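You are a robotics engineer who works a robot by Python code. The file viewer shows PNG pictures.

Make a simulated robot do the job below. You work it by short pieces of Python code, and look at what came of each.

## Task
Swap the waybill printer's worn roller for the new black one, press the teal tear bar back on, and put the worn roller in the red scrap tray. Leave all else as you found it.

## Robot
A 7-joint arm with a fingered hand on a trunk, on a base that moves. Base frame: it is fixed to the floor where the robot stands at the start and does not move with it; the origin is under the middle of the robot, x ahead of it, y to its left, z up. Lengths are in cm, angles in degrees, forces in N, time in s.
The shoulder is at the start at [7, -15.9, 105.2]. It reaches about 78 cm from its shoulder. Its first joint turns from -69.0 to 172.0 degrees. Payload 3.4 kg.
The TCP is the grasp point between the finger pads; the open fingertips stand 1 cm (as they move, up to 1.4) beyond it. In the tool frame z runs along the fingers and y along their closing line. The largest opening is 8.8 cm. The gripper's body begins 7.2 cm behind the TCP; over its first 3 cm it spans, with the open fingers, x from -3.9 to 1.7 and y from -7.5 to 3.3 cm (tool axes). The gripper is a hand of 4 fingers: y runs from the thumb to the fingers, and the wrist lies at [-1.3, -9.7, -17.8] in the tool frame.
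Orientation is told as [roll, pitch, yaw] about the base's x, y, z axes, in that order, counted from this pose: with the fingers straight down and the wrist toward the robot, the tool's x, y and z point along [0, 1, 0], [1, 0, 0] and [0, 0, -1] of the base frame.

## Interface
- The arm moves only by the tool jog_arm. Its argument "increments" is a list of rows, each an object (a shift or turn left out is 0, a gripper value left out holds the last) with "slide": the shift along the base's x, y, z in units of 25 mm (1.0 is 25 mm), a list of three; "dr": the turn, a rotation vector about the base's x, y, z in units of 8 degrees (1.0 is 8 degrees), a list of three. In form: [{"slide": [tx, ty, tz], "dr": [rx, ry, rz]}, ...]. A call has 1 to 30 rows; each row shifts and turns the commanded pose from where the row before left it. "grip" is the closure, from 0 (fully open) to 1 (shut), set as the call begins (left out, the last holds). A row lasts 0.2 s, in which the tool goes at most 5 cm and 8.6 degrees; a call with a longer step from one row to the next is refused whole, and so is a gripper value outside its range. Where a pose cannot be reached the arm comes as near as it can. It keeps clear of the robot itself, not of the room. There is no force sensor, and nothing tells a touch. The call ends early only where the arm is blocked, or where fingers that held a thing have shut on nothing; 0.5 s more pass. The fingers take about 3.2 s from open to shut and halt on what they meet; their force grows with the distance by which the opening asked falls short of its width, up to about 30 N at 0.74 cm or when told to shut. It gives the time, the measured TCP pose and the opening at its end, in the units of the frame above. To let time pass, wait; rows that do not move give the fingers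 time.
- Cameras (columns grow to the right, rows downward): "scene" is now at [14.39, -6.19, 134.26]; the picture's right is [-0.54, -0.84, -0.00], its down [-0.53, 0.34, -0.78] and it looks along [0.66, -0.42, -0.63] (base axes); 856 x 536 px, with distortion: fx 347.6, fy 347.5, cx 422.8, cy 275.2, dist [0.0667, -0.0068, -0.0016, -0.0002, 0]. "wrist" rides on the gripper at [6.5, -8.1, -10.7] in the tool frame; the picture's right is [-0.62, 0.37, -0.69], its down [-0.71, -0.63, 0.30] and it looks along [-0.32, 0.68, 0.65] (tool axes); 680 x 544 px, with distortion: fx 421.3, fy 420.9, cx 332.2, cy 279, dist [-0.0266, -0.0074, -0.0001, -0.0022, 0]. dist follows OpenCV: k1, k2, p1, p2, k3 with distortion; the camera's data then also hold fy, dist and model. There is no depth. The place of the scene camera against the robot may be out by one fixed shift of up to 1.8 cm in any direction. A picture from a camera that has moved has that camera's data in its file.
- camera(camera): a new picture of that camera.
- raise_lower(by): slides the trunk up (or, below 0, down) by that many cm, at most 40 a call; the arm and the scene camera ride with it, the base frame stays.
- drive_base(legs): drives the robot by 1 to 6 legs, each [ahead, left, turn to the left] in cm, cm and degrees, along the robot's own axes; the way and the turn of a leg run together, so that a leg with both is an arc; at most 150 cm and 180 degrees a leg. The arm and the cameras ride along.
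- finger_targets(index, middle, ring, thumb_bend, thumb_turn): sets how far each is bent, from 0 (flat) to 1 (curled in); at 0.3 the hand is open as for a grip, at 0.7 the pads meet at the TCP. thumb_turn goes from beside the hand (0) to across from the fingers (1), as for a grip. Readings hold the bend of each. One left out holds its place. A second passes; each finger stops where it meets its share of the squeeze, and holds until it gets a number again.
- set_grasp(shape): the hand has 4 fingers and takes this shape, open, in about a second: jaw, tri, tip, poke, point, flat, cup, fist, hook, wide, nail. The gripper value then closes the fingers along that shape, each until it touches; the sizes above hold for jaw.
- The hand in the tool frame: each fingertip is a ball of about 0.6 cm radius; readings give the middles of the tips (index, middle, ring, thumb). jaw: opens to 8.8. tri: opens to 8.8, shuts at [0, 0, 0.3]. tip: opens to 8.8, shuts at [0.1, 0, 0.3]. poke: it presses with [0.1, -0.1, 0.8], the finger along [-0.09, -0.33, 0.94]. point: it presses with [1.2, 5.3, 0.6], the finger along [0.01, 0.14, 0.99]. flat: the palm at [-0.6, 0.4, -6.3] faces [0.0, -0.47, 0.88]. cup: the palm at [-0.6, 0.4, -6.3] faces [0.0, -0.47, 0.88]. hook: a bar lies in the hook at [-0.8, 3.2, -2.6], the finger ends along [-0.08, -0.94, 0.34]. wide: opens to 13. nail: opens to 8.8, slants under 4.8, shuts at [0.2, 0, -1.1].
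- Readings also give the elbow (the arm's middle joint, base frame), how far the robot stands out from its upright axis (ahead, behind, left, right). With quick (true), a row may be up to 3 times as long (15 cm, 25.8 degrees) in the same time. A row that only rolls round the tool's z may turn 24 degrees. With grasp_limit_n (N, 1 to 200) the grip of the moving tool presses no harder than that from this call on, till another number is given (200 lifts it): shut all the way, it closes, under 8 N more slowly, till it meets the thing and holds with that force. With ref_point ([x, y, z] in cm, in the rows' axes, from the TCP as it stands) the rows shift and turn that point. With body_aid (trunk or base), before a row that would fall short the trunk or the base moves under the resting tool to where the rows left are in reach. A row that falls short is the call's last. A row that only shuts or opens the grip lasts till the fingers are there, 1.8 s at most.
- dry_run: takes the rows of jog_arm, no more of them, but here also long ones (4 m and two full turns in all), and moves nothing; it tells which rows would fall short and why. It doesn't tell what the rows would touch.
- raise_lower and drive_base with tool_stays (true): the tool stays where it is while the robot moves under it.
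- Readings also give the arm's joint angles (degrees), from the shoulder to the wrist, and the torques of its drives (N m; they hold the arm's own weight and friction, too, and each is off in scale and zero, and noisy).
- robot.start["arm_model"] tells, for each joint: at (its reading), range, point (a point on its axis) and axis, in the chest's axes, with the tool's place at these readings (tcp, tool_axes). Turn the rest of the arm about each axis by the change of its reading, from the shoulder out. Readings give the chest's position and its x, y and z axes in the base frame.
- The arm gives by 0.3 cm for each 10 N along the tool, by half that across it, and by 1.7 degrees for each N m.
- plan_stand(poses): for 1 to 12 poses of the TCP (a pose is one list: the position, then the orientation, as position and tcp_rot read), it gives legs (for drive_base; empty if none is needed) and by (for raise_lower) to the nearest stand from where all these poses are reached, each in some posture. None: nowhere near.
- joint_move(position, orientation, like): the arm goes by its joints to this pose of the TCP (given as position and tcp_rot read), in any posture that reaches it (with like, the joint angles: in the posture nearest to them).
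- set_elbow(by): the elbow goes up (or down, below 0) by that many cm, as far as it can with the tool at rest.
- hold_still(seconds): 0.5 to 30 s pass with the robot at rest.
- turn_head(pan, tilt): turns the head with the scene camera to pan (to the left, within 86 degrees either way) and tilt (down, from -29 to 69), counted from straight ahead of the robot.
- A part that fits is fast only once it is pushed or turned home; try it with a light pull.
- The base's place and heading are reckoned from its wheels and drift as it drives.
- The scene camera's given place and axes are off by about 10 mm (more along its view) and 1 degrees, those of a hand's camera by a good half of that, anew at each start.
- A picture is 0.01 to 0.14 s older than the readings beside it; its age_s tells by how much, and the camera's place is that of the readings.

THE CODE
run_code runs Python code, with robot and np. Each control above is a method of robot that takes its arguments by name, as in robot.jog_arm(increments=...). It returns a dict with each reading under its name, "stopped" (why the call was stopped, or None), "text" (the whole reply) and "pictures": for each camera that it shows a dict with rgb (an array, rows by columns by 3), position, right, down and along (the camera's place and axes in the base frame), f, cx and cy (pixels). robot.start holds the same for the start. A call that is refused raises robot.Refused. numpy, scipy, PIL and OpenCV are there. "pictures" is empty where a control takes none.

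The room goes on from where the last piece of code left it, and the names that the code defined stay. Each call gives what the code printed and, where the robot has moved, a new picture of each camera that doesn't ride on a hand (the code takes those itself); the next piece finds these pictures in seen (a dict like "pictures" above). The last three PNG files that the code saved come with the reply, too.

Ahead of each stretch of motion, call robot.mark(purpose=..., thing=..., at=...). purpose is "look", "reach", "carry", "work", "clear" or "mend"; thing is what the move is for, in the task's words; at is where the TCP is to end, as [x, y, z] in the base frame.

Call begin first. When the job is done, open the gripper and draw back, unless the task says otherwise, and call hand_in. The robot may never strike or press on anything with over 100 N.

Request:
begin()

```text
The code runs in /workdir/runs/start0.
clock: 0.0
position: [31.91, -44.68, 112.56]
tcp_rot: [0.1, 0.0, -0.1]
width: 8.77
shape: jaw
bend: [0.3, 0.3, 0.3, 0.3, 0.97]
fingertips: [[0.51, 4.94, 0.21], [-0.88, 4.99, 0.25], [-2.29, 4.93, 0.0], [0.05, -5.02, 0.15]]
joint angles: [169.6, -1.2, -71.2, 97.3, 47.4, -72.0, -81.7]
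joint torques: [4.43, -4.91, -1.13, -4.84, 0.28, 0.03, 0.01]
elbow: [13.03, -17.88, 132.72]
trunk travel left (down, up): [-67.4, 16.6]
robot x, y, heading: [0.01, -0.38, 0.3]
stands out: [38.3, 22.5, 22.2, 50.0]
chest position: [0.04, -0.17, 105.09]
chest axes: [[1.0, 0.0, 0.0], [0.0, 1.0, 0.0014], [0.0, -0.0014, 1.0]]
head pan, tilt: [-32.6, 38.9]
at 0 s; pictures: scene
```

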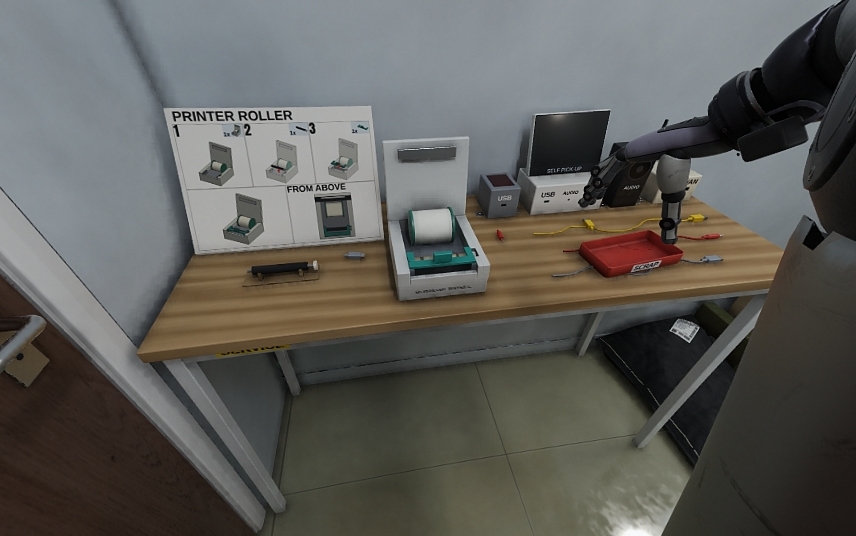

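```python
from PIL import Image
import cv2, json
s=robot.start
print(s.keys())
print(s['arm_model'])
p=s['pictures']['scene']
print({k:v for k,v in p.items() if k!='rgb'})
def crop(p,box,scale,name):
    im=Image.fromarray(np.asarray(p['rgb']).astype(np.uint8)).crop(box)
    im=im.resize((int(im.width*scale),int(im.height*scale)),Image.LANCZOS); im.save(name)
crop(p,(160,95,390,260),5,'a.png')
crop(p,(370,130,510,310),6,'b.png')
w=robot.camera(camera='wrist')
pw=w['pictures']['wrist']
print({k:v for k,v in pw.items() if k!='rgb'})
Image.fromarray(pw['rgb']).save('c.png')
```

```text
dict_keys(['stopped', 'text', 'clock', 'position', 'tcp_rot', 'width', 'shape', 'bend', 'fingertips', 'joint angles', 'joint torques', 'elbow', 'trunk travel left (down, up)', 'robot x, y, heading', 'stands out', 'chest position', 'chest axes', 'head pan, tilt', 'pictures', 'arm_model'])
{'at': [169.61, -1.16, -71.15, 97.35, 47.44, -71.96, -81.73], 'range': [[-66.0, 170.0], [-23.0, 147.0], [-147.0, 147.0], [2.0, 144.0], [-164.0, 164.0], [-115.0, 115.0], [-172.0, 172.0]], 'point': [[7.0, -9.07, 0.04], [7.0, -15.73, 0.05], [8.52, -15.55, 8.3], [12.96, -17.83, 27.45], [16.36, -26.92, 28.69], [22.23, -45.63, 25.44], [25.54, -45.64, 21.04]], 'axis': [[0.0, -1.0, 0.0014], [0.9836, -0.0002, -0.1803], [0.1803, 0.0216, 0.9834], [0.9297, 0.3227, -0.1775], [0.2955, -0.9412, -0.1635], [-0.7907, -0.1449, -0.5947], [0.6013, -0.0014, -0.7991]], 'slides': [False, False, False, False, False, False, False], 'tcp': [31.91, -44.4, 7.65], 'tool_axes': [[0.0, 1.0, -0.0018], [1.0, 0.0, -0.0007], [-0.0007, -0.0018, -1.0]]}
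{'position': array([ 14.39,  -6.19, 134.26]), 'right': array([-0.5391, -0.8422, -0.0012]), 'down': array([-0.5289,  0.3396, -0.7778]), 'along': array([ 0.6555, -0.4187, -0.6285]), 'f': 347.6, 'cx': 422.8, 'cy': 275.2, 'fy': 347.5, 'dist': array([ 0.0667, -0.0068, -0.0016, -0.0002,  0.    ]), 'model': 'radial', 'age_s': 0.098}
{'position': array([ 23.67, -38.24, 123.38]), 'right': array([ 0.3677, -0.6204,  0.6928]), 'down': array([-0.6305, -0.7139, -0.3046]), 'along': array([ 0.6835, -0.3247, -0.6536]), 'f': 421.3, 'cx': 332.2, 'cy': 279.0, 'fy': 420.9, 'dist': array([-0.0266, -0.0074, -0.0001, -0.0022,  0.    ]), 'model': 'radial', 'age_s': 0.095}
at 0 s; pictures: a.png, b.png, c.png
```

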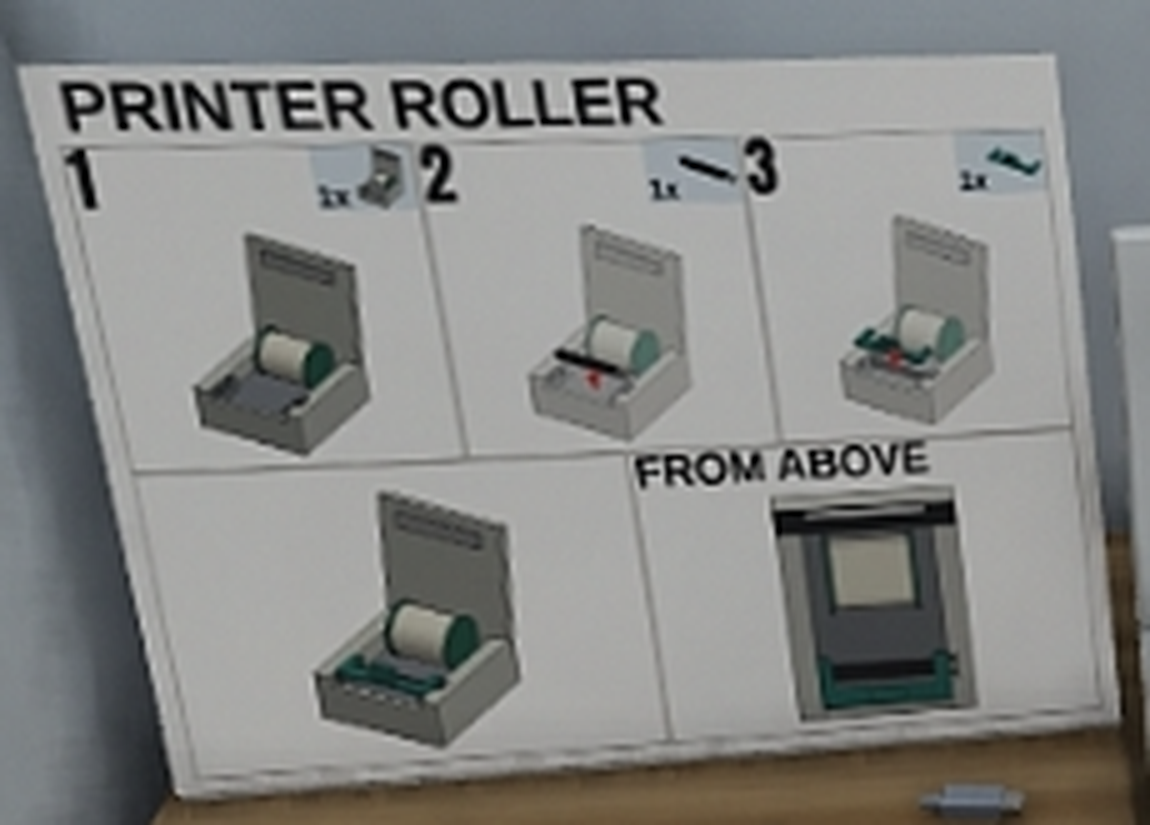

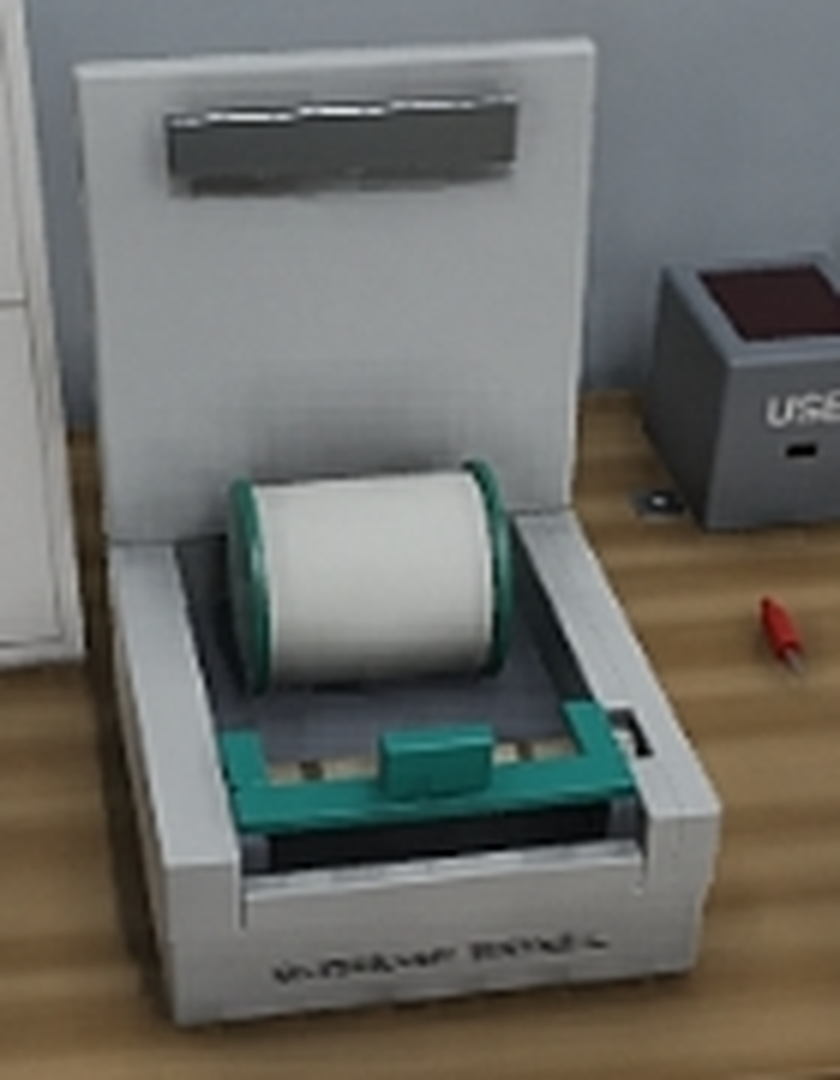

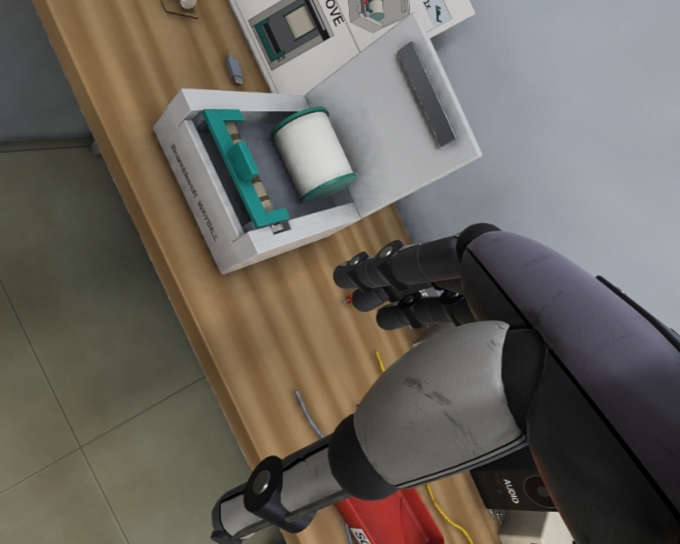

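```python
p0=p; pw0=pw
crop(p0,(230,240,380,300),8,'a.png')
crop(pw0,(140,70,380,290),5,'b.png')
crop(p0,(480,150,790,320),4,'c.png')
```

```text
at 0 s; pictures: a.png, b.png, c.png
```

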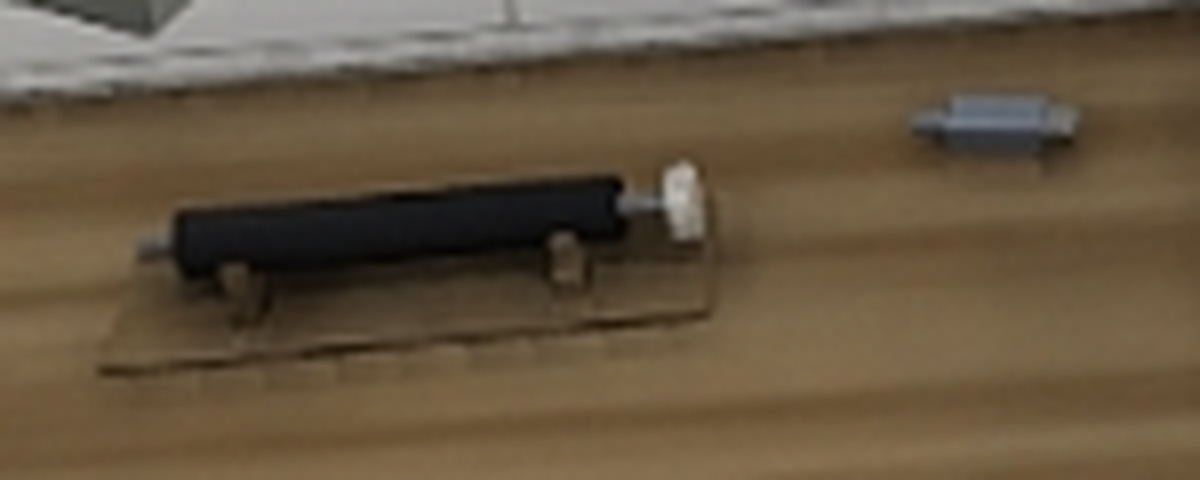

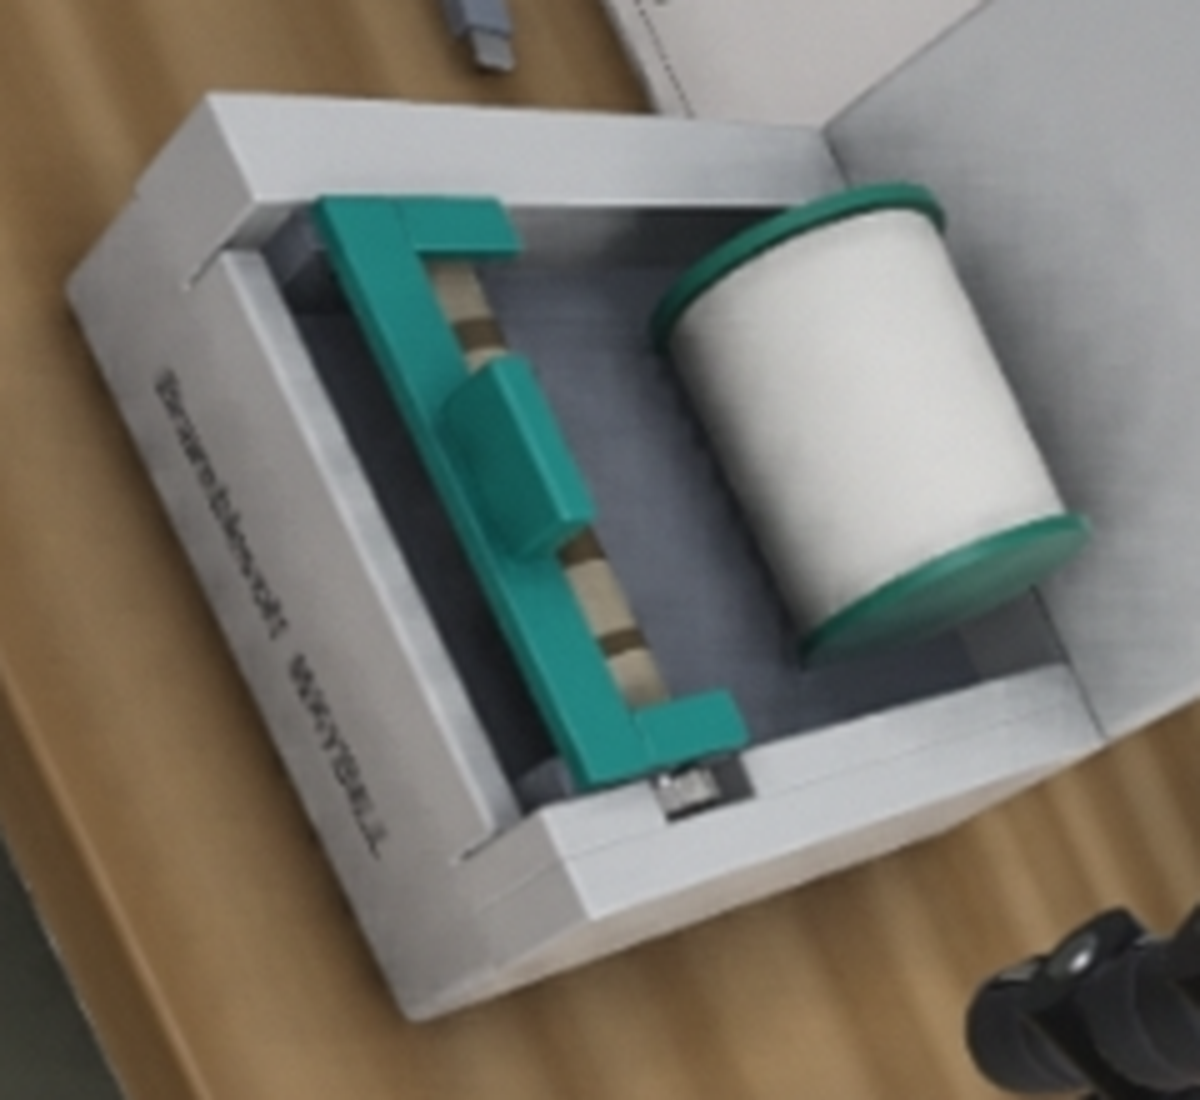

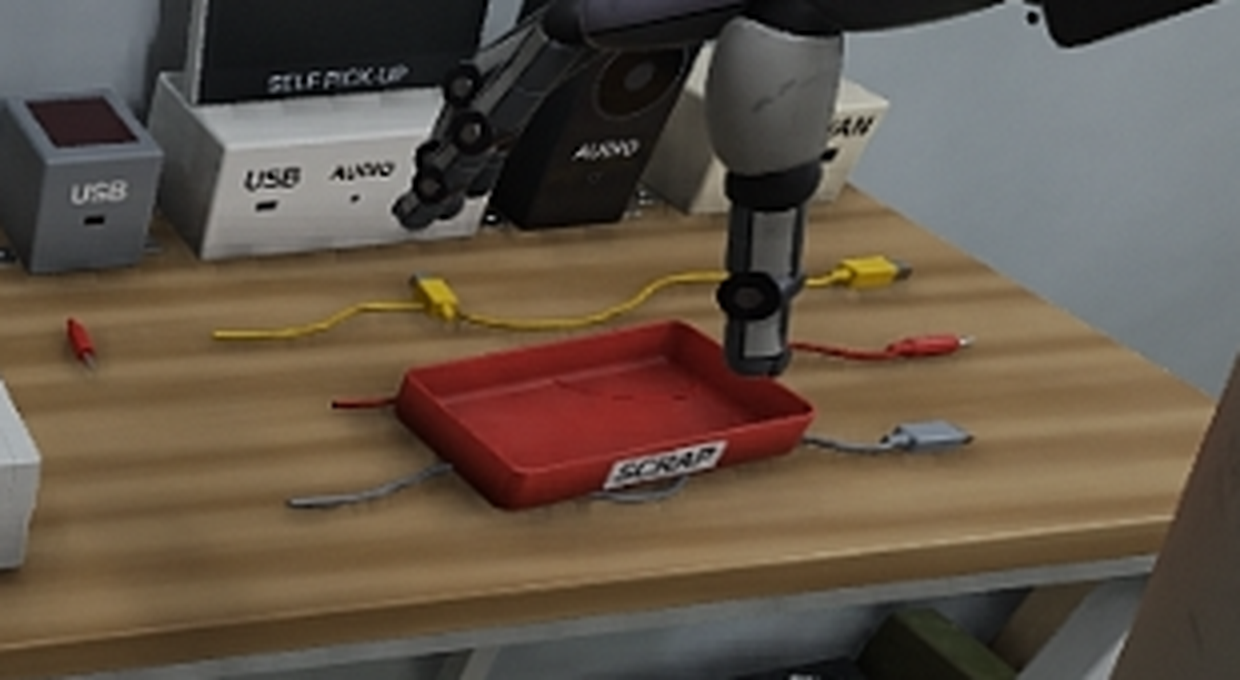

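```python
def K(p): return np.array([[p['f'],0,p['cx']],[0,p.get('fy',p['f']),p['cy']],[0,0,1.]])
def Rc(p):
    R=np.array([p['right'],p['down'],p['along']]).T
    u,_,vt=np.linalg.svd(R); return u@vt
def ray(p,uv):
    n=cv2.undistortPoints(np.array([[uv]],float),K(p),np.array(p['dist'],float))[0,0]
    d=Rc(p)@np.array([n[0],n[1],1]); return np.array(p['position'],float),d/np.linalg.norm(d)
def proj(p,X):
    X=np.atleast_2d(np.array(X,float)); c=(X-np.array(p['position']))@Rc(p)
    return cv2.projectPoints(c,np.zeros(3),np.zeros(3),K(p),np.array(p['dist'],float))[0][:,0]
def tri(obs):
    A=np.zeros((3,3));b=np.zeros(3);rs=[ray(p,uv) for p,uv in obs]
    for o,d in rs:
        M=np.eye(3)-np.outer(d,d);A+=M;b+=M@o
    X=np.linalg.solve(A,b)
    return X,[round(float(np.linalg.norm(np.cross(X-o,d))),2) for o,d in rs]
def onz(p,uv,z):
    o,d=ray(p,uv); return o+d*(z-o[2])/d[2]
def un(o,s,uv): return (o[0]+(uv[0])/s-0.5,o[1]+(uv[1])/s-0.5)
np.set_printoptions(precision=2,suppress=True)
C={'FLo':((165,866),(210,95)),'FRo':((719,812),(592,917)),'FLb':((176,1024),(68,293)),'FRb':((697,970),(413,1020)),
'FLi':((236,860),(254,204)),'FRi':((648,817),(541,812)),'barFL':((239,826),(324,198)),'barFR':((637,785),(590,780)),
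'BLo':((108,545),(822,128)),'BRo':((571,508),(1105,740)),'barBL':((221,733),(499,199)),'barBR':((601,702),(745,722)),'tabFL':((384,745),(497,360)),'tabFR':((494,735),(563,522))}
for k,(a,b) in C.items():
    print(k,*tri([(p0,un((370,130),6,a)),(pw0,un((140,70),5,b))]))
print('lidR',*tri([(p0,un((370,130),6,(592,48))),(pw0,(481,155))]))
print('lidL',*tri([(p0,un((370,130),6,(78,78))),(pw0,(412,14))]))
print('usb',*tri([(p0,un((230,240),8,(1078,120))),(pw0,un((140,70),5,(497,68)))]))
print('gear',*tri([(p0,un((230,240),8,(690,200))),(pw0,(188,2))]))
```

```text
FLo [ 58.39 -29.15  93.29] [1.13, 1.13]
FRo [ 50.9  -45.03  93.73] [1.11, 1.11]
FLb [ 58.34 -29.29  86.58] [1.21, 1.21]
FRb [ 50.63 -44.85  87.54] [1.03, 1.03]
FLi [ 57.49 -31.19  93.2 ] [1.19, 1.19]
FRi [ 51.89 -43.    93.66] [1.17, 1.17]
barFL [ 58.53 -31.87  93.65] [1.11, 1.11]
barFR [ 52.83 -43.21  94.25] [1.15, 1.15]
BLo [ 76.25 -36.63  93.17] [1.38, 1.38]
BRo [ 68.54 -52.72  93.53] [1.37, 1.37]
barBL [ 62.73 -33.71  93.84] [1.24, 1.24]
barBR [ 56.8  -44.77  94.59] [1.08, 1.08]
tabFL [ 57.06 -36.34  95.78] [1.22, 1.22]
tabFR [ 55.32 -39.33  96.  ] [1.27, 1.27]
lidR [ 72.57 -54.66 109.18] [1.21, 1.21]
lidL [ 79.07 -37.92 109.2 ] [1.36, 1.36]
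usb [ 75.5  -29.87  86.73] [1.42, 1.42]
gear [ 75.93 -18.92  88.14] [1.34, 1.34]
at 0 s; pictures: none, as the robot has not moved
```

```python
from scipy.spatial.transform import Rotation as Rot
from PIL import ImageDraw
R0=np.array([[0,1,0],[1,0,0],[0,0,-1.]]).T
def Rt(rpy): return Rot.from_euler('xyz',rpy,degrees=True).as_matrix()@R0
def tips(r): return np.array(r['position'])+np.array(r['fingertips'])@Rt(r['tcp_rot']).T
def cropm(p,box,scale,name,pts=None,lines=None,gain=1.0):
    a=np.asarray(p['rgb']).astype(float)
    if gain!=1.0: a=255*(a/255)**(1/gain)
    im=Image.fromarray(a.astype(np.uint8)).crop(box)
    im=im.resize((int(im.width*scale),int(im.height*scale)),Image.BICUBIC)
    d=ImageDraw.Draw(im)
    f=lambda q:((q[0]+.5-box[0])*scale,(q[1]+.5-box[1])*scale)
    if pts is not None:
        for q in pts:
            x,y=f(q); d.line([x-6,y,x+6,y],fill=(255,0,255)); d.line([x,y-6,x,y+6],fill=(255,0,255))
    if lines is not None:
        for L in lines: d.line([f(q) for q in L],fill=(255,255,0))
    im.save(name)
T=tips(s); print(T)
print(proj(p0,T),proj(pw0,T))
cropm(p0,(560,140,710,260),7,'a.png',proj(p0,T),gain=1.6)
cropm(pw0,(190,220,480,544),3.5,'b.png',proj(pw0,T),gain=1.6)
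for n,uv in dict(tFL=(138,352),tFR=(775,279),tBL=(192,256),tBR=(692,196),tray=(630,255),rollL=(252,270),rollR=(307,266),legL=(283,508)).items():
    print(n,onz(p0,uv,86.5))
print(onz(p0,(278,512),0),onz(p0,(640,447),0))
print(Rt(s['tcp_rot']).T@(pw0['position']-s['position']),Rt(s['tcp_rot']).T@Rc(pw0))
```

```text
[[ 36.85 -44.18 112.35]
 [ 36.9  -45.57 112.31]
 [ 36.84 -46.98 112.56]
 [ 26.89 -44.62 112.41]]
[[581.09 213.56]
 [588.02 210.71]
 [596.38 206.17]
 [664.19 249.85]] [[352.85 262.51]
 [371.47 284.95]
 [393.66 306.44]
 [242.2  493.03]]
tFL [72.59 12.86 86.5 ]
tFR [ 24.23 -97.67  86.5 ]
tBL [98.44  2.57 86.5 ]
tBR [  52.74 -122.77   86.5 ]
tray [ 44.65 -81.99  86.5 ]
rollL [85.93 -7.43 86.5 ]
rollR [ 80.99 -17.9   86.5 ]
legL [36.4  -0.74 86.5 ]
[76.04 10.75  0.  ] [  24.72 -108.71    0.  ]
[  6.44  -8.25 -10.81] [[-0.62 -0.72 -0.32]
 [ 0.37 -0.63  0.68]
 [-0.69  0.3   0.65]]
at 0 s; pictures: a.png, b.png
```

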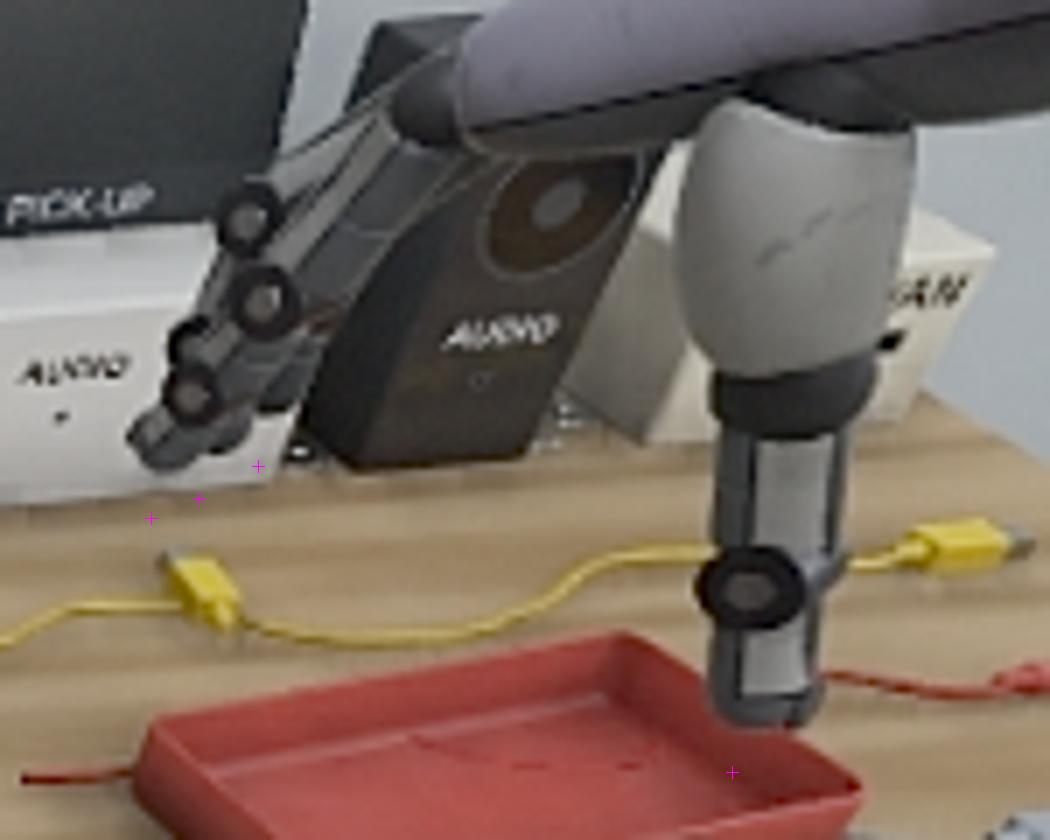

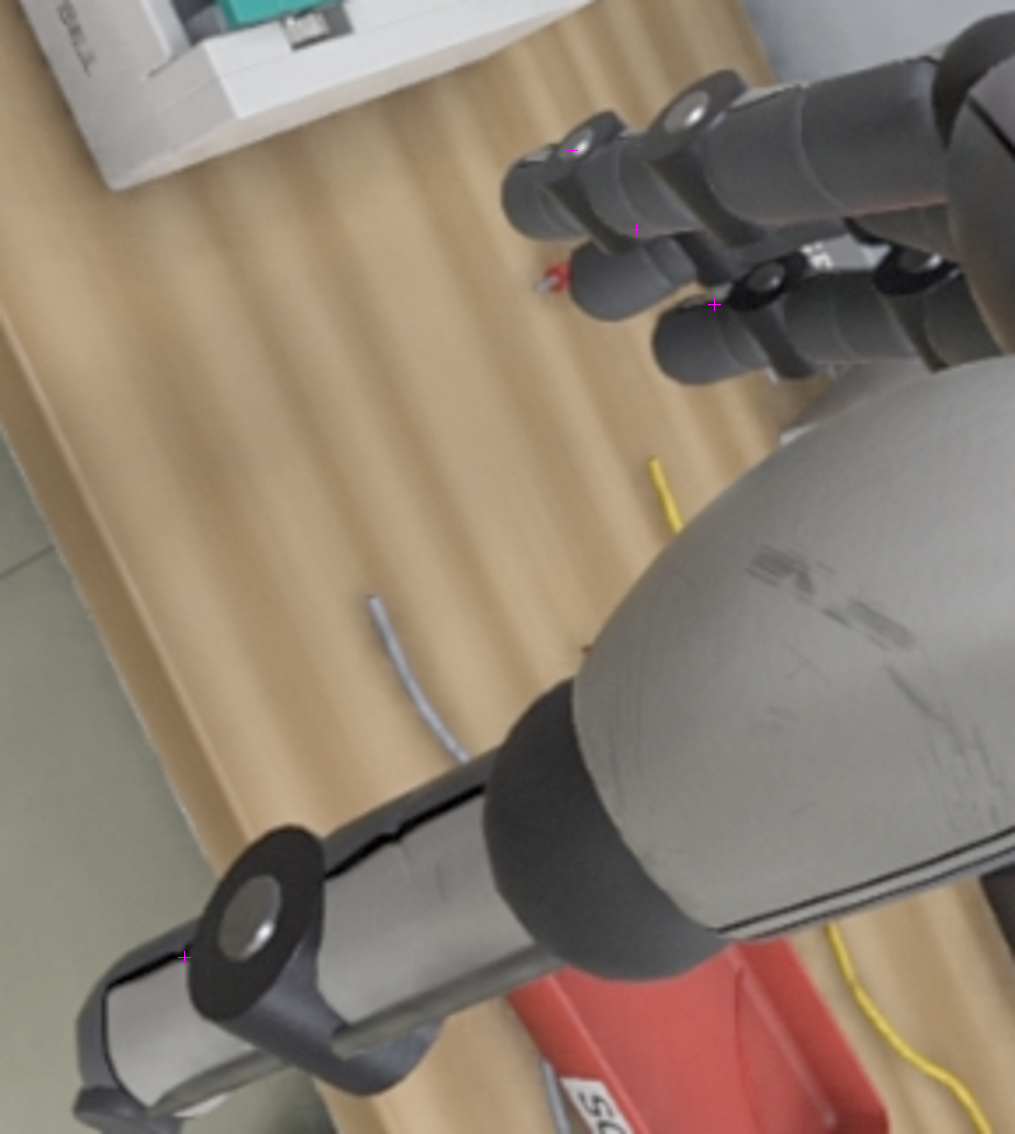

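```python
def rows_long(cur,poses):
    P,Rm=np.array(cur[0],float),Rt(cur[1]); rows=[]
    for q,o in poses:
        R2=Rt(o); rv=Rot.from_matrix(R2@Rm.T).as_rotvec(degrees=True)
        rows.append({'slide':((np.array(q)-P)/2.5).tolist(),'dr':(rv/8).tolist()}); P,Rm=np.array(q,float),R2
    return rows
cur=(s['position'],s['tcp_rot'])
seq=[(68,-13,103,0),(68,-13,94,0),(68,-13,101,0),(68,8,101,0),(68,8,88,0),(68,8,101,0),(70,-13,101,0),(70,-13,91,0),(70,-13,101,0),(73,-57,101,0),(73,-57,88,0),(73,-57,101,0),(68,-13,103,0),(81,22,101,0),(81,22,88,0),(81,22,101,0),(70,-13,101,0),(70,-13,91,0)]
for (su,sv,dz) in [(26,0,0),(26,0,10),(28,4,8),(30,4,14)]:
    poses=[((u-su,v-sv,z-dz),(0,0,y)) for u,v,z,y in seq]
    r=robot.dry_run(increments=rows_long(cur,poses))
    print((su,sv,dz),r['text'][:900]);print()
```

```text
(26, 0, 0) would fall short: row 1, 2, 3, 4, 5, 6, 7, 8, 9, 10, 13, 14, 15, 16, 17, 18 (row 1: the arm would meet the robot's body; short by 23.4 cm and 0.0 degrees; another posture of the arm reaches the last pose; with body_aid the robot looks for a place from which the rows are in reach)
fingertips at the last pose, as now bent (base frame): [[48.9, -12.4, 90.9], [49.0, -13.8, 90.8], [49.0, -15.2, 91.1], [39.0, -12.9, 91.0]]

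(26, 0, 10) would fall short: row 1, 2, 3, 4, 5, 6, 7, 8, 9, 10, 13, 14, 15, 16 (row 1: the arm would meet the robot's body; short by 25.3 cm and 0.0 degrees; another posture of the arm reaches the last pose; with body_aid the robot looks for a place from which the rows are in reach)
fingertips at the last pose, as now bent (base frame): [[48.9, -12.4, 80.9], [49.0, -13.8, 80.8], [49.0, -15.2, 81.1], [39.0, -12.9, 81.0]]

(28, 4, 8) would fall short: row 1, 2, 3, 4, 5, 6, 7, 8, 9, 10, 13, 14, 15, 16, 17, 18 (row 1: the arm would meet the robot's body; short by 20.3 cm and 0.0 degrees; another posture of the arm reaches the last pose; with body_aid the robot looks for a place from which the rows are in reach)
fingertips at the last pose, as now bent (base frame): [[46.9, -16.4, 82.9], [47.0, -17.8, 82.8], [47.0, -19.2, 83.1], [37.0, -16.9, 83.0]]

(30, 4, 14) would fall short: row 1, 2, 3, 4, 5, 6, 7, 8, 9, 13, 14, 15, 16, 17 (row 1: the arm would meet the robot's body; short by 20.8 cm and 0.0 degrees; another posture of the arm reaches the last pose; with body_aid the robot looks for a place from which the rows are in reach)
fingertips at the last pose, as now bent (base frame): [[44.9, -16.4, 76.9], [45.0, -17.8, 76.8], [45.0, -19.2, 77.1], [35.0, -16.9, 77.0]]
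at 0 s; pictures: scene
```

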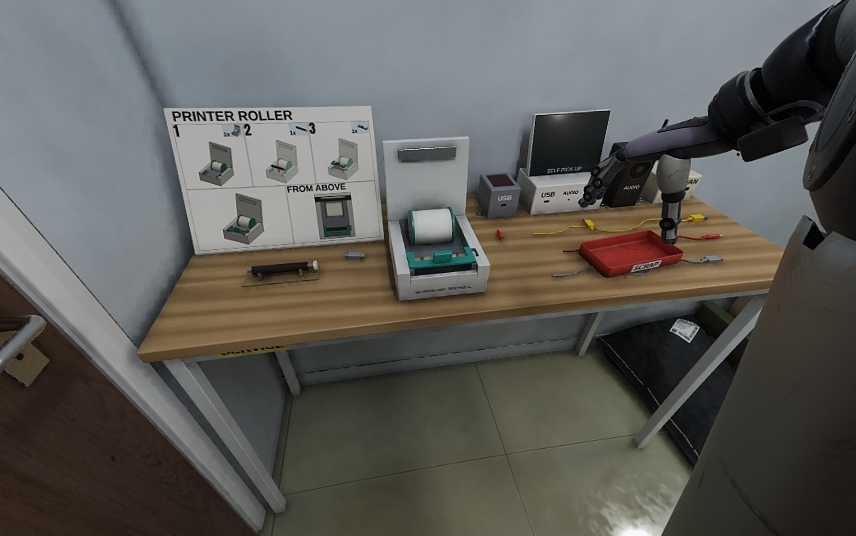

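```python
from scipy.optimize import least_squares
am=s['arm_model']; q0=np.array(am['at']); rng=np.array(am['range']); AP=np.array(am['point']); AX=np.array(am['axis']); AX/=np.linalg.norm(AX,axis=1)[:,None]
def fk(q):
    R=np.eye(3);t=np.zeros(3);pts=[]
    for i in range(7):
        pts.append(R@AP[i]+t)
        Ri=Rot.from_rotvec(AX[i]*np.radians(q[i]-q0[i])).as_matrix()
        t=t+R@(AP[i]-Ri@AP[i]);R=R@Ri
    return R@np.array(am['tcp'])+t,R@np.array(am['tool_axes']).T,np.array(pts)
def ik(P,Rm,qi,ez=None):
    def f(q):
        p,R,pts=fk(q)
        e=list(p-P)+list(Rot.from_matrix(R@Rm.T).as_rotvec(degrees=True)*.5)
        if ez is not None: e.append(.1*(pts[3][2]-ez))
        return np.array(e+list((q-qi)*.0005))
    r=least_squares(f,np.clip(qi,rng[:,0]+.1,rng[:,1]-.1),bounds=(rng[:,0],rng[:,1]),max_nfev=60)
    return r.x,np.linalg.norm(r.fun[:6]),fk(r.x)[2][3]
np.set_printoptions(precision=1,suppress=True,linewidth=160)
for P in [(31.9,-44.4,7.6),(46,-13,-12),(46,-13,-22),(55,18,-17),(48,-57,-17)]:
    print(P);q=q0.copy()
    for ez in [27,22,15,8,0,-8,-15,-22]:
        q,e,el=ik(np.array(P),R0,q,ez); print('  ',ez,q,round(e,2),el)
```

```text
(31.9, -44.4, 7.6)
   27 [165.2  -2.4 -75.1  97.4  52.4 -75.3 -84.7] 0.0 [ 14.9 -17.3  27. ]
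   22 [140.6  -4.  -97.7  97.4  75.3 -96.7 -95.1] 0.0 [ 24.5 -16.6  22. ]
   15 [ 122.1    1.4 -114.4   97.4   91.9 -115.   -97.2] 0.01 [ 30.  -19.   15.9]
   8 [ 121.9    1.4 -114.5   97.5   92.1 -115.   -97.2] 0.08 [ 30.1 -19.   15.8]
   0 [ 121.7    1.3 -114.6   97.6   92.3 -115.   -97.2] 0.16 [ 30.1 -18.9  15.7]
   -8 [ 121.5    1.3 -114.7   97.7   92.4 -115.   -97.2] 0.24 [ 30.2 -18.9  15.7]
   -15 [ 121.3    1.3 -114.7   97.8   92.6 -115.   -97.2] 0.31 [ 30.2 -18.9  15.6]
   -22 [ 121.1    1.2 -114.8   97.9   92.7 -115.   -97.2] 0.39 [ 30.3 -18.9  15.5]
(46, -13, -12)
   27 [167.8  -4.6   1.1 128.8  51.1  -3.  -46.8] 0.0 [ 15.7 -13.4  26.7]
   22 [166.7 -23.   -7.2 128.8  89.9 -20.2 -76.4] 0.01 [15.7 -5.1 24.6]
   15 [166.7 -23.   -7.3 128.7  89.9 -20.3 -76.5] 0.04 [15.7 -5.1 24.6]
   8 [166.6 -23.   -7.3 128.7  90.  -20.3 -76.5] 0.06 [15.8 -5.1 24.6]
   0 [166.5 -23.   -7.3 128.7  90.  -20.3 -76.6] 0.09 [15.8 -5.1 24.6]
   -8 [166.4 -23.   -7.4 128.6  90.1 -20.3 -76.6] 0.12 [15.8 -5.1 24.5]
   -15 [166.4 -23.   -7.4 128.6  90.1 -20.3 -76.7] 0.15 [15.9 -5.1 24.5]
   -22 [166.3 -23.   -7.4 128.5  90.2 -20.4 -76.7] 0.18 [15.9 -5.1 24.5]
(46, -13, -22)
   27 [ 148.8  -10.1   -1.3  129.4  164.   -18.5 -155.8] 0.04 [ 23.7 -10.8  22.1]
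   22 [ 148.7  -11.4   -1.8  129.4  161.4  -18.9 -152.3] 0.0 [ 23.7 -10.3  22. ]
   15 [ 147.7  -23.    -7.1  129.3  142.1  -24.4 -125.4] 0.04 [23.2 -5.1 20.4]
   8 [ 147.5  -23.    -7.1  129.3  142.2  -24.5 -125.4] 0.09 [23.3 -5.1 20.4]
   0 [ 147.4  -23.    -7.2  129.2  142.2  -24.6 -125.4] 0.15 [23.3 -5.1 20.3]
   -8 [ 147.2  -23.    -7.3  129.1  142.2  -24.7 -125.5] 0.2 [23.4 -5.1 20.3]
   -15 [ 147.1  -23.    -7.4  129.1  142.2  -24.7 -125.5] 0.25 [23.4 -5.1 20.2]
   -22 [ 147.   -23.    -7.4  129.   142.2  -24.8 -125.5] 0.3 [23.5 -5.1 20.2]
(55, 18, -17)
   27 [128.9 -23.   37.5  70.4 116.4  41.7 -99.3] 0.17 [27.9 -3.2 14. ]
   22 [128.7 -23.   37.7  70.1 116.2  42.  -99.4] 0.11 [28.  -3.2 13.9]
   15 [128.4 -23.   37.8  69.8 116.1  42.3 -99.5] 0.02 [28.1 -3.2 13.8]
   8 [109.5  -8.6  65.8  69.7  79.9  64.3 -95.7] 0.0 [33.1 -9.   8. ]
   0 [  89.8   -4.6   91.9   69.7   53.3   81.9 -103.6] 0.0 [ 34.7 -10.6   0. ]
   -8 [  70.   -10.   118.3   69.7   24.3   94.2 -118.8] 0.0 [32.9 -8.4 -8. ]
   -15 [  53.9  -23.   142.2   69.8   -6.7   97.2 -137.9] 0.03 [ 28.6  -3.2 -12.9]
   -22 [  53.5  -23.   142.4   70.3   -7.1   97.2 -138.1] 0.13 [ 28.5  -3.2 -13.1]
(48, -57, -17)
   27 [135.5  43.6 -35.   59.2  42.1 -46.1 -79.3] 0.21 [ 22.1 -36.2  12.1]
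   22 [135.2  43.7 -34.8  58.8  42.  -46.3 -79.1] 0.14 [ 22.1 -36.2  12. ]
   15 [134.9  43.9 -34.6  58.2  41.8 -46.6 -78.9] 0.05 [ 22.1 -36.3  11.8]
   8 [113.   28.6 -63.6  58.   90.4 -67.1 -89.5] 0.0 [ 29.  -31.4   8. ]
   0 [ 89.6  24.  -91.9  57.9 128.1 -86.5 -82.6] 0.0 [ 31.4 -29.7   0. ]
   -8 [  68.6   29.  -117.5   58.   164.   -97.   -67.1] 0.01 [ 29.1 -31.5  -7.2]
   -15 [  68.4   28.8 -117.4   58.4  164.   -97.1  -67.2] 0.08 [ 29.1 -31.4  -7.3]
   -22 [  68.3   28.6 -117.4   58.8  164.   -97.1  -67.2] 0.16 [ 29.2 -31.4  -7.3]
at 0 s; pictures: none, as the robot has not moved
```

```python
for P in [(40,-20,-5),(46,-13,-12),(46,-13,-22),(55,18,-17),(48,-57,-17),(48,-50,-17)]:
    print(P);q=np.array([140,40,40,110,-30,30,0.])
    for ez in [22,15,8,0,-8]:
        q,e,el=ik(np.array(P),R0,q,ez); print('  ',ez,q,round(e,2),el)
TH=-23.6
def B(u,v,z,th=None):
    a=np.radians(TH if th is None else th); return np.array([u*np.cos(a)-v*np.sin(a),u*np.sin(a)+v*np.cos(a),z])
poses=[list(B(u,v,z))+[0,0,TH] for u,v,z in [(68,-13,103),(70,-13,91),(68,8,88),(73,-57,88),(81,22,88),(81,22,101)]]
print(robot.plan_stand(poses=poses)['text'])
```

```text
(40, -20, -5)
   22 [170.  -23.  -30.7 130.2  73.8 -41.7 -77.2] 3.29 [14.  -6.1 25.5]
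   15 [170.  -23.  -30.7 130.2  73.8 -41.7 -77.2] 3.29 [14.  -6.1 25.5]
   8 [170.  -23.  -30.7 130.2  73.8 -41.7 -77.2] 3.29 [14.  -6.1 25.5]
   0 [170.  -23.  -30.7 130.2  73.8 -41.7 -77.2] 3.29 [14.  -6.1 25.5]
   -8 [170.  -23.  -30.7 130.2  73.8 -41.6 -77.1] 3.29 [14.  -6.1 25.5]
(46, -13, -12)
   22 [160.9  32.4  19.8 128.8  84.1  34.3 -98.9] 0.0 [ 17.4 -29.9  22. ]
   15 [ 147.7   50.6   37.7  128.8   76.9   54.  -103.6] 0.0 [ 19.1 -36.2  15. ]
   8 [ 124.8   61.2   64.1  128.8   70.8   69.3 -108.6] 0.0 [ 20.6 -39.    8. ]
   0 [  86.9   62.9  105.5  128.8   63.4   84.9 -115.4] 0.0 [ 22.2 -39.4   0. ]
   -8 [  57.5   52.9  138.6  128.8   53.6  100.  -124.6] 0.0 [ 23.7 -36.9  -8. ]
(46, -13, -22)
   22 [147.9   8.1   6.6 129.4  26.7  20.5 -30.4] 0.0 [ 24.2 -19.3  22. ]
   15 [138.3  39.6  25.  129.4  51.9  42.1 -78.1] 0.0 [ 23.8 -32.6  15. ]
   8 [122.9  54.8  44.3 129.4  52.1  56.1 -92.5] 0.0 [ 23.  -37.4   8. ]
   0 [  91.9   63.6   79.   129.4   48.8   69.5 -104.8] 0.0 [ 22.  -39.5   0. ]
   -8 [  54.6   60.6  119.7  129.3   43.    81.6 -116.9] 0.0 [ 20.8 -38.9  -8. ]
(55, 18, -17)
   22 [128.7 -23.   37.7  70.1 116.2  42.  -99.4] 0.11 [28.  -3.2 13.9]
   15 [128.4 -23.   37.8  69.8 116.1  42.3 -99.5] 0.02 [28.1 -3.2 13.8]
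   8 [109.5  -8.6  65.8  69.7  79.9  64.3 -95.7] 0.0 [33.1 -9.   8. ]
   0 [  89.8   -4.6   91.9   69.7   53.3   81.9 -103.6] 0.0 [ 34.7 -10.6   0. ]
   -8 [  70.   -10.   118.3   69.7   24.3   94.2 -118.8] 0.0 [32.9 -8.4 -8. ]
(48, -57, -17)
   22 [135.3  43.8 -34.7  58.8  41.8 -46.3 -79.1] 0.14 [ 22.1 -36.3  12. ]
   15 [134.9  43.9 -34.6  58.2  41.8 -46.6 -78.9] 0.05 [ 22.1 -36.3  11.8]
   8 [113.   28.6 -63.6  58.   90.4 -67.1 -89.5] 0.0 [ 29.  -31.4   8. ]
   0 [ 89.6  24.  -91.9  57.9 128.1 -86.5 -82.6] 0.0 [ 31.4 -29.7   0. ]
   -8 [  68.6   29.  -117.5   58.   164.   -97.   -67.1] 0.01 [ 29.1 -31.5  -7.2]
(48, -50, -17)
   22 [144.   33.9 -37.2  80.7  49.8 -35.9 -86. ] 0.05 [ 21.9 -32.8  16.7]
   15 [155.6  48.6 -25.3  80.5   6.2 -28.2 -58.7] 0.0 [ 16.6 -37.5  15. ]
   8 [169.9  71.1 -10.5  80.5 -54.5 -37.9 -20.4] 0.0 [ 11.3 -42.4   8. ]
   0 [155.7  89.7  25.3  80.5 -82.9 -54.5 -11.5] 0.01 [  9.9 -43.7   0.3]
   -8 [170.   92.9  14.4  81.6 -87.  -57.1 -10.8] 0.31 [  9.6 -43.7  -1.1]
legs: [[15.0, -15.0, 0.0], [0.0, 0.0, 15.0]]
by: 0.0
at 0 s; pictures: scene
```

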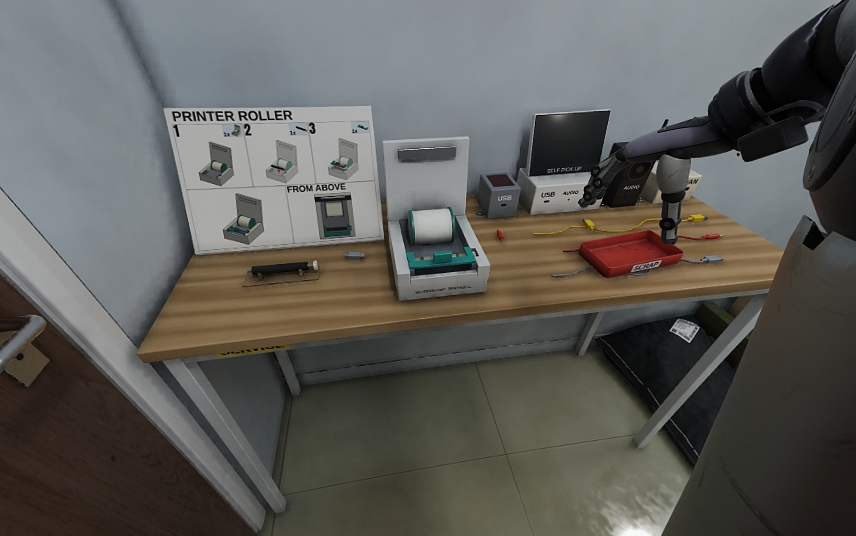

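```python
seq=[(60,-20,106,0),(68,-13,103,0),(68,-13,94,0),(68,-13,101,0),(68,8,101,0),(68,8,88,0),(68,8,101,0),(70,-13,101,0),(70,-13,91,0),(70,-13,101,0),(73,-55,101,-10),(73,-55,88,-10),(73,-55,101,-10),(68,-13,103,0),(81,22,101,0),(81,22,88,0),(81,22,101,0),(70,-13,101,0),(70,-13,91,0)]
for (bx,by,h,dz) in [(18,-7,0,0),(18,-7,0,8),(18,-7,0,14),(14,-10,15,0),(14,-10,15,8),(15.5,-9,10,8),(13,-11,22,0),(13,-11,22,8)]:
    Rz=Rot.from_euler('z',-h,degrees=True).as_matrix()
    poses=[(Rz@(B(u,v,z)-np.array([bx,by,dz])),(0,0,TH+y-h)) for u,v,z,y in seq]
    r=robot.dry_run(increments=rows_long(cur,poses))
    print((bx,by,h,dz),r['text'].split('\n')[0][:400]);print()
```

```text
(18, -7, 0, 0) would fall short: row 1, 3, 4, 5, 6, 7, 8, 9, 15, 16, 17, 18, 19 (row 1: the arm would meet the robot's body; short by 1.9 cm and 4.0 degrees; another posture of the arm reaches the last pose; with body_aid the robot looks for a place from which the rows are in reach)

(18, -7, 0, 8) would fall short: row 1, 5, 15, 18 (row 1: the arm would meet the robot's body; short by 3.3 cm and 4.0 degrees; another posture of the arm reaches the last pose; with body_aid the robot looks for a place from which the rows are in reach)

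(18, -7, 0, 14) would fall short: row 1, 2, 5, 6, 7, 8 (row 1: joint 4 at its end (1 is at the shoulder); short by 2.2 cm and 2.0 degrees; another posture of the arm reaches the last pose; with body_aid the robot looks for a place from which the rows are in reach)

(14, -10, 15, 0) would fall short: row 5, 6, 7, 8, 15, 16, 17, 18 (row 5: the arm would meet the robot's body; short by 15.8 cm and 0.0 degrees; another posture of the arm reaches the last pose; with body_aid the robot looks for a place from which the rows are in reach)

(14, -10, 15, 8) would fall short: row 5 (row 5: the arm would meet the robot's body; short by 12.4 cm and 0.0 degrees; another posture of the arm reaches the last pose; with body_aid the robot looks for a place from which the rows are in reach)

(15.5, -9, 10, 8) would fall short: row 5, 6 (row 5: the arm would meet the robot's body; short by 11.5 cm and 0.0 degrees; another posture of the arm reaches the last pose; with body_aid the robot looks for a place from which the rows are in reach)

(13, -11, 22, 0) would fall short: row 5, 6, 7 (row 5: the arm would meet the robot's body; short by 11.4 cm and 0.0 degrees; another posture of the arm reaches the last pose; with body_aid the robot looks for a place from which the rows are in reach)

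(13, -11, 22, 8) would fall short: row 5, 8, 15, 18 (row 5: the arm would meet the robot's body; short by 10.4 cm and 0.0 degrees; another posture of the arm reaches the last pose; with body_aid the robot looks for a place from which the rows are in reach)
at 0 s; pictures: scene
```

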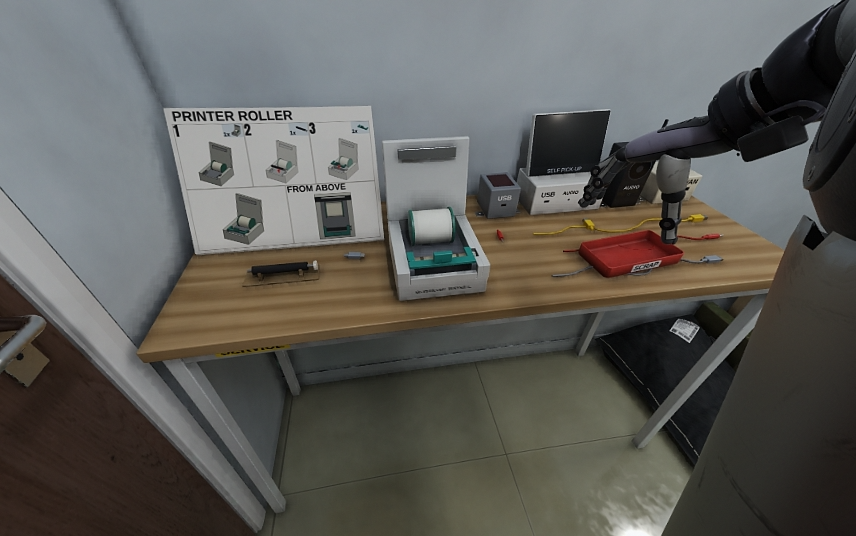

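```python
np.set_printoptions(precision=2,suppress=True,linewidth=160)
V={}
def snap(name,show=True):
    a=robot.camera(camera='scene'); b=robot.camera(camera='wrist')
    V[name]=dict(s=a['pictures']['scene'],w=b['pictures']['wrist'],r={k:v for k,v in b.items() if k!='pictures'})
    if show: Image.fromarray(V[name]['w']['rgb']).resize((1360,1088),Image.BICUBIC).save('w.png')
    return V[name]
def rep(r):
    print('stopped',r['stopped'],'| pos',r['position'],'rot',r['tcp_rot'],'w',r['width'],'bend',r['bend']);print('  q',r['joint angles'],'tq',r['joint torques'],'elbow',r['elbow'],'base',r['robot x, y, heading'],'chest',r['chest position'])
V['v0']=dict(s=p0,w=pw0,r={k:v for k,v in w.items() if k!='pictures'})
robot.mark(purpose='reach',thing='teal tear bar',at=[54.7,-47.5,112.5])
r=robot.drive_base(legs=[[14.7,-10.0,10]]); rep(r)
v=snap('v1')
```

```text
stopped None | pos [54.99, -47.06, 112.51] rot [0.1, 0.1, 10.0] w 8.75 bend [0.3, 0.3, 0.3, 0.3, 0.97]
  q [169.6, -1.1, -71.1, 97.3, 47.4, -72.0, -81.7] tq [4.37, -5.25, -1.34, -4.82, 0.25, -0.01, 0.04] elbow [31.27, -24.15, 132.25] base [15.73, -8.56, 10.0] chest [15.77, -8.73, 105.15]
at 2 s; pictures: scene, w.png
```

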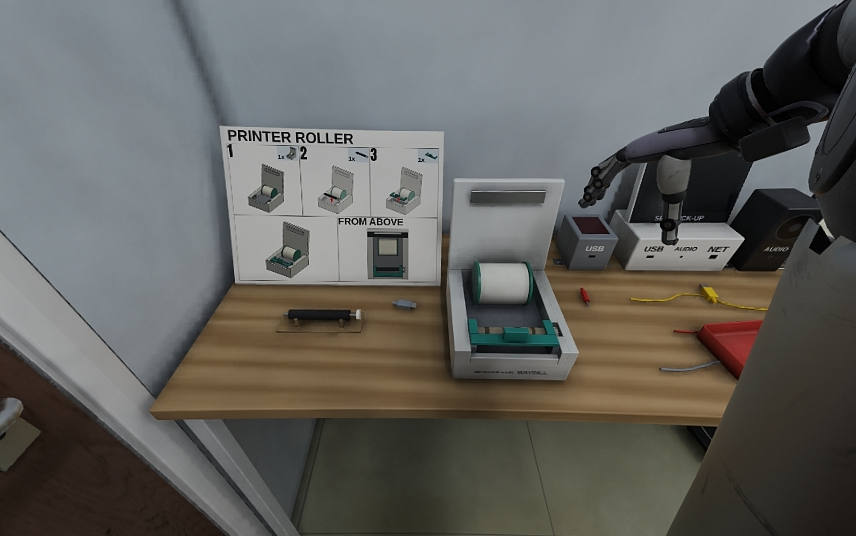

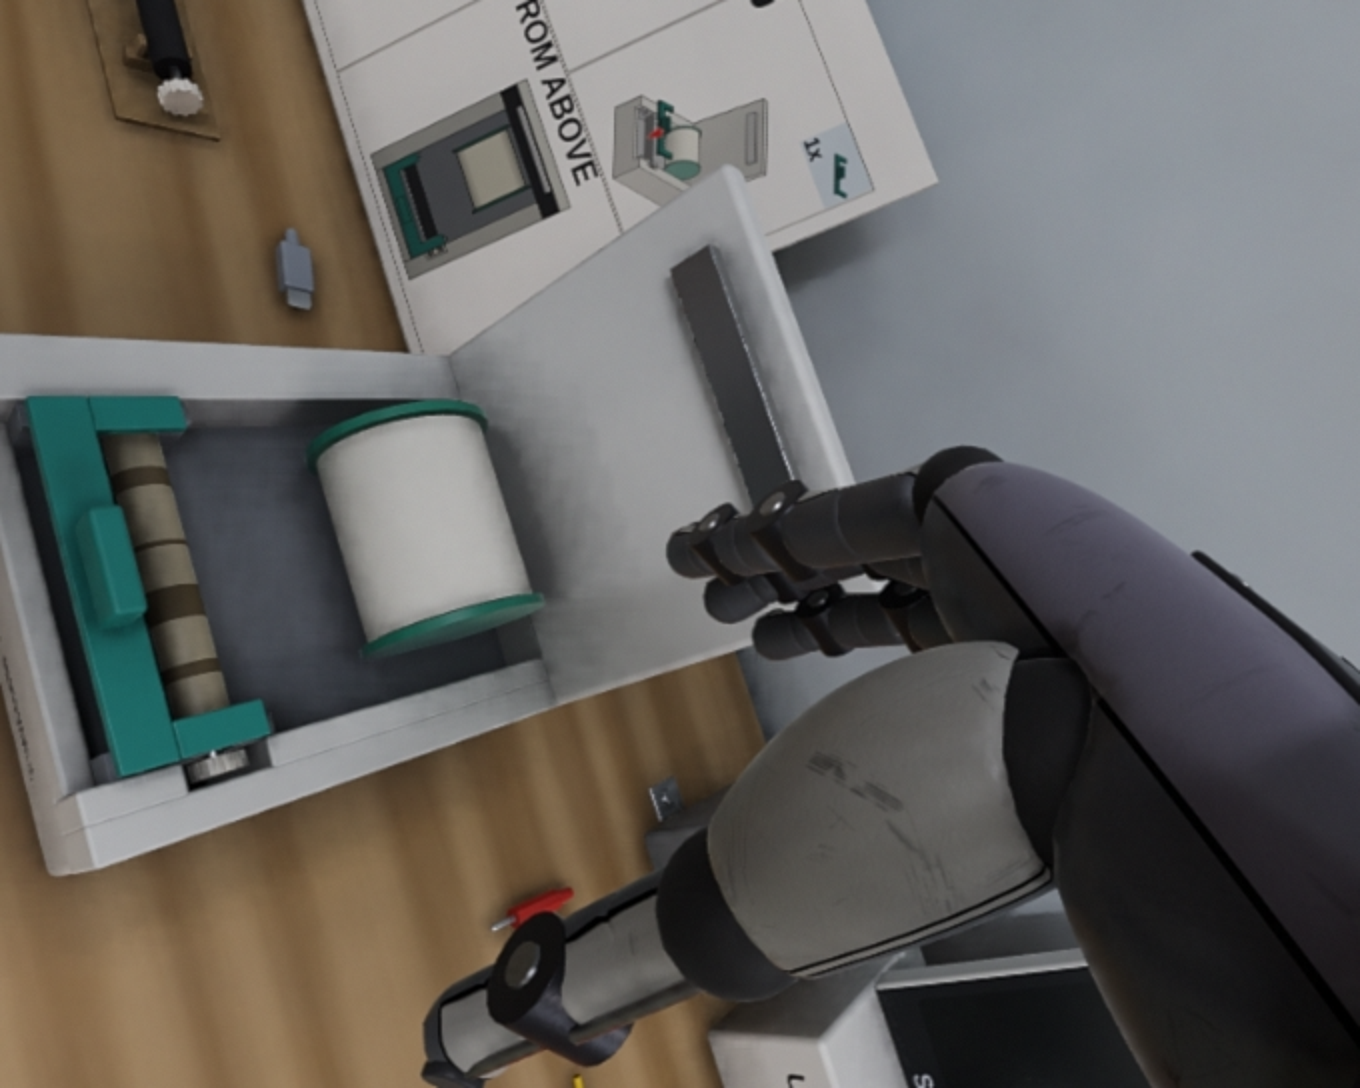

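```python
v1=V['v1']
cropm(v1['s'],(435,250,595,390),8,'a.png',gain=1.3)
cropm(v1['w'],(0,155,300,445),4,'b.png',gain=1.3)
cropm(v1['w'],(170,20,470,150),5,'c.png',gain=1.2)
```

```text
at 2 s; pictures: a.png, b.png, c.png
```

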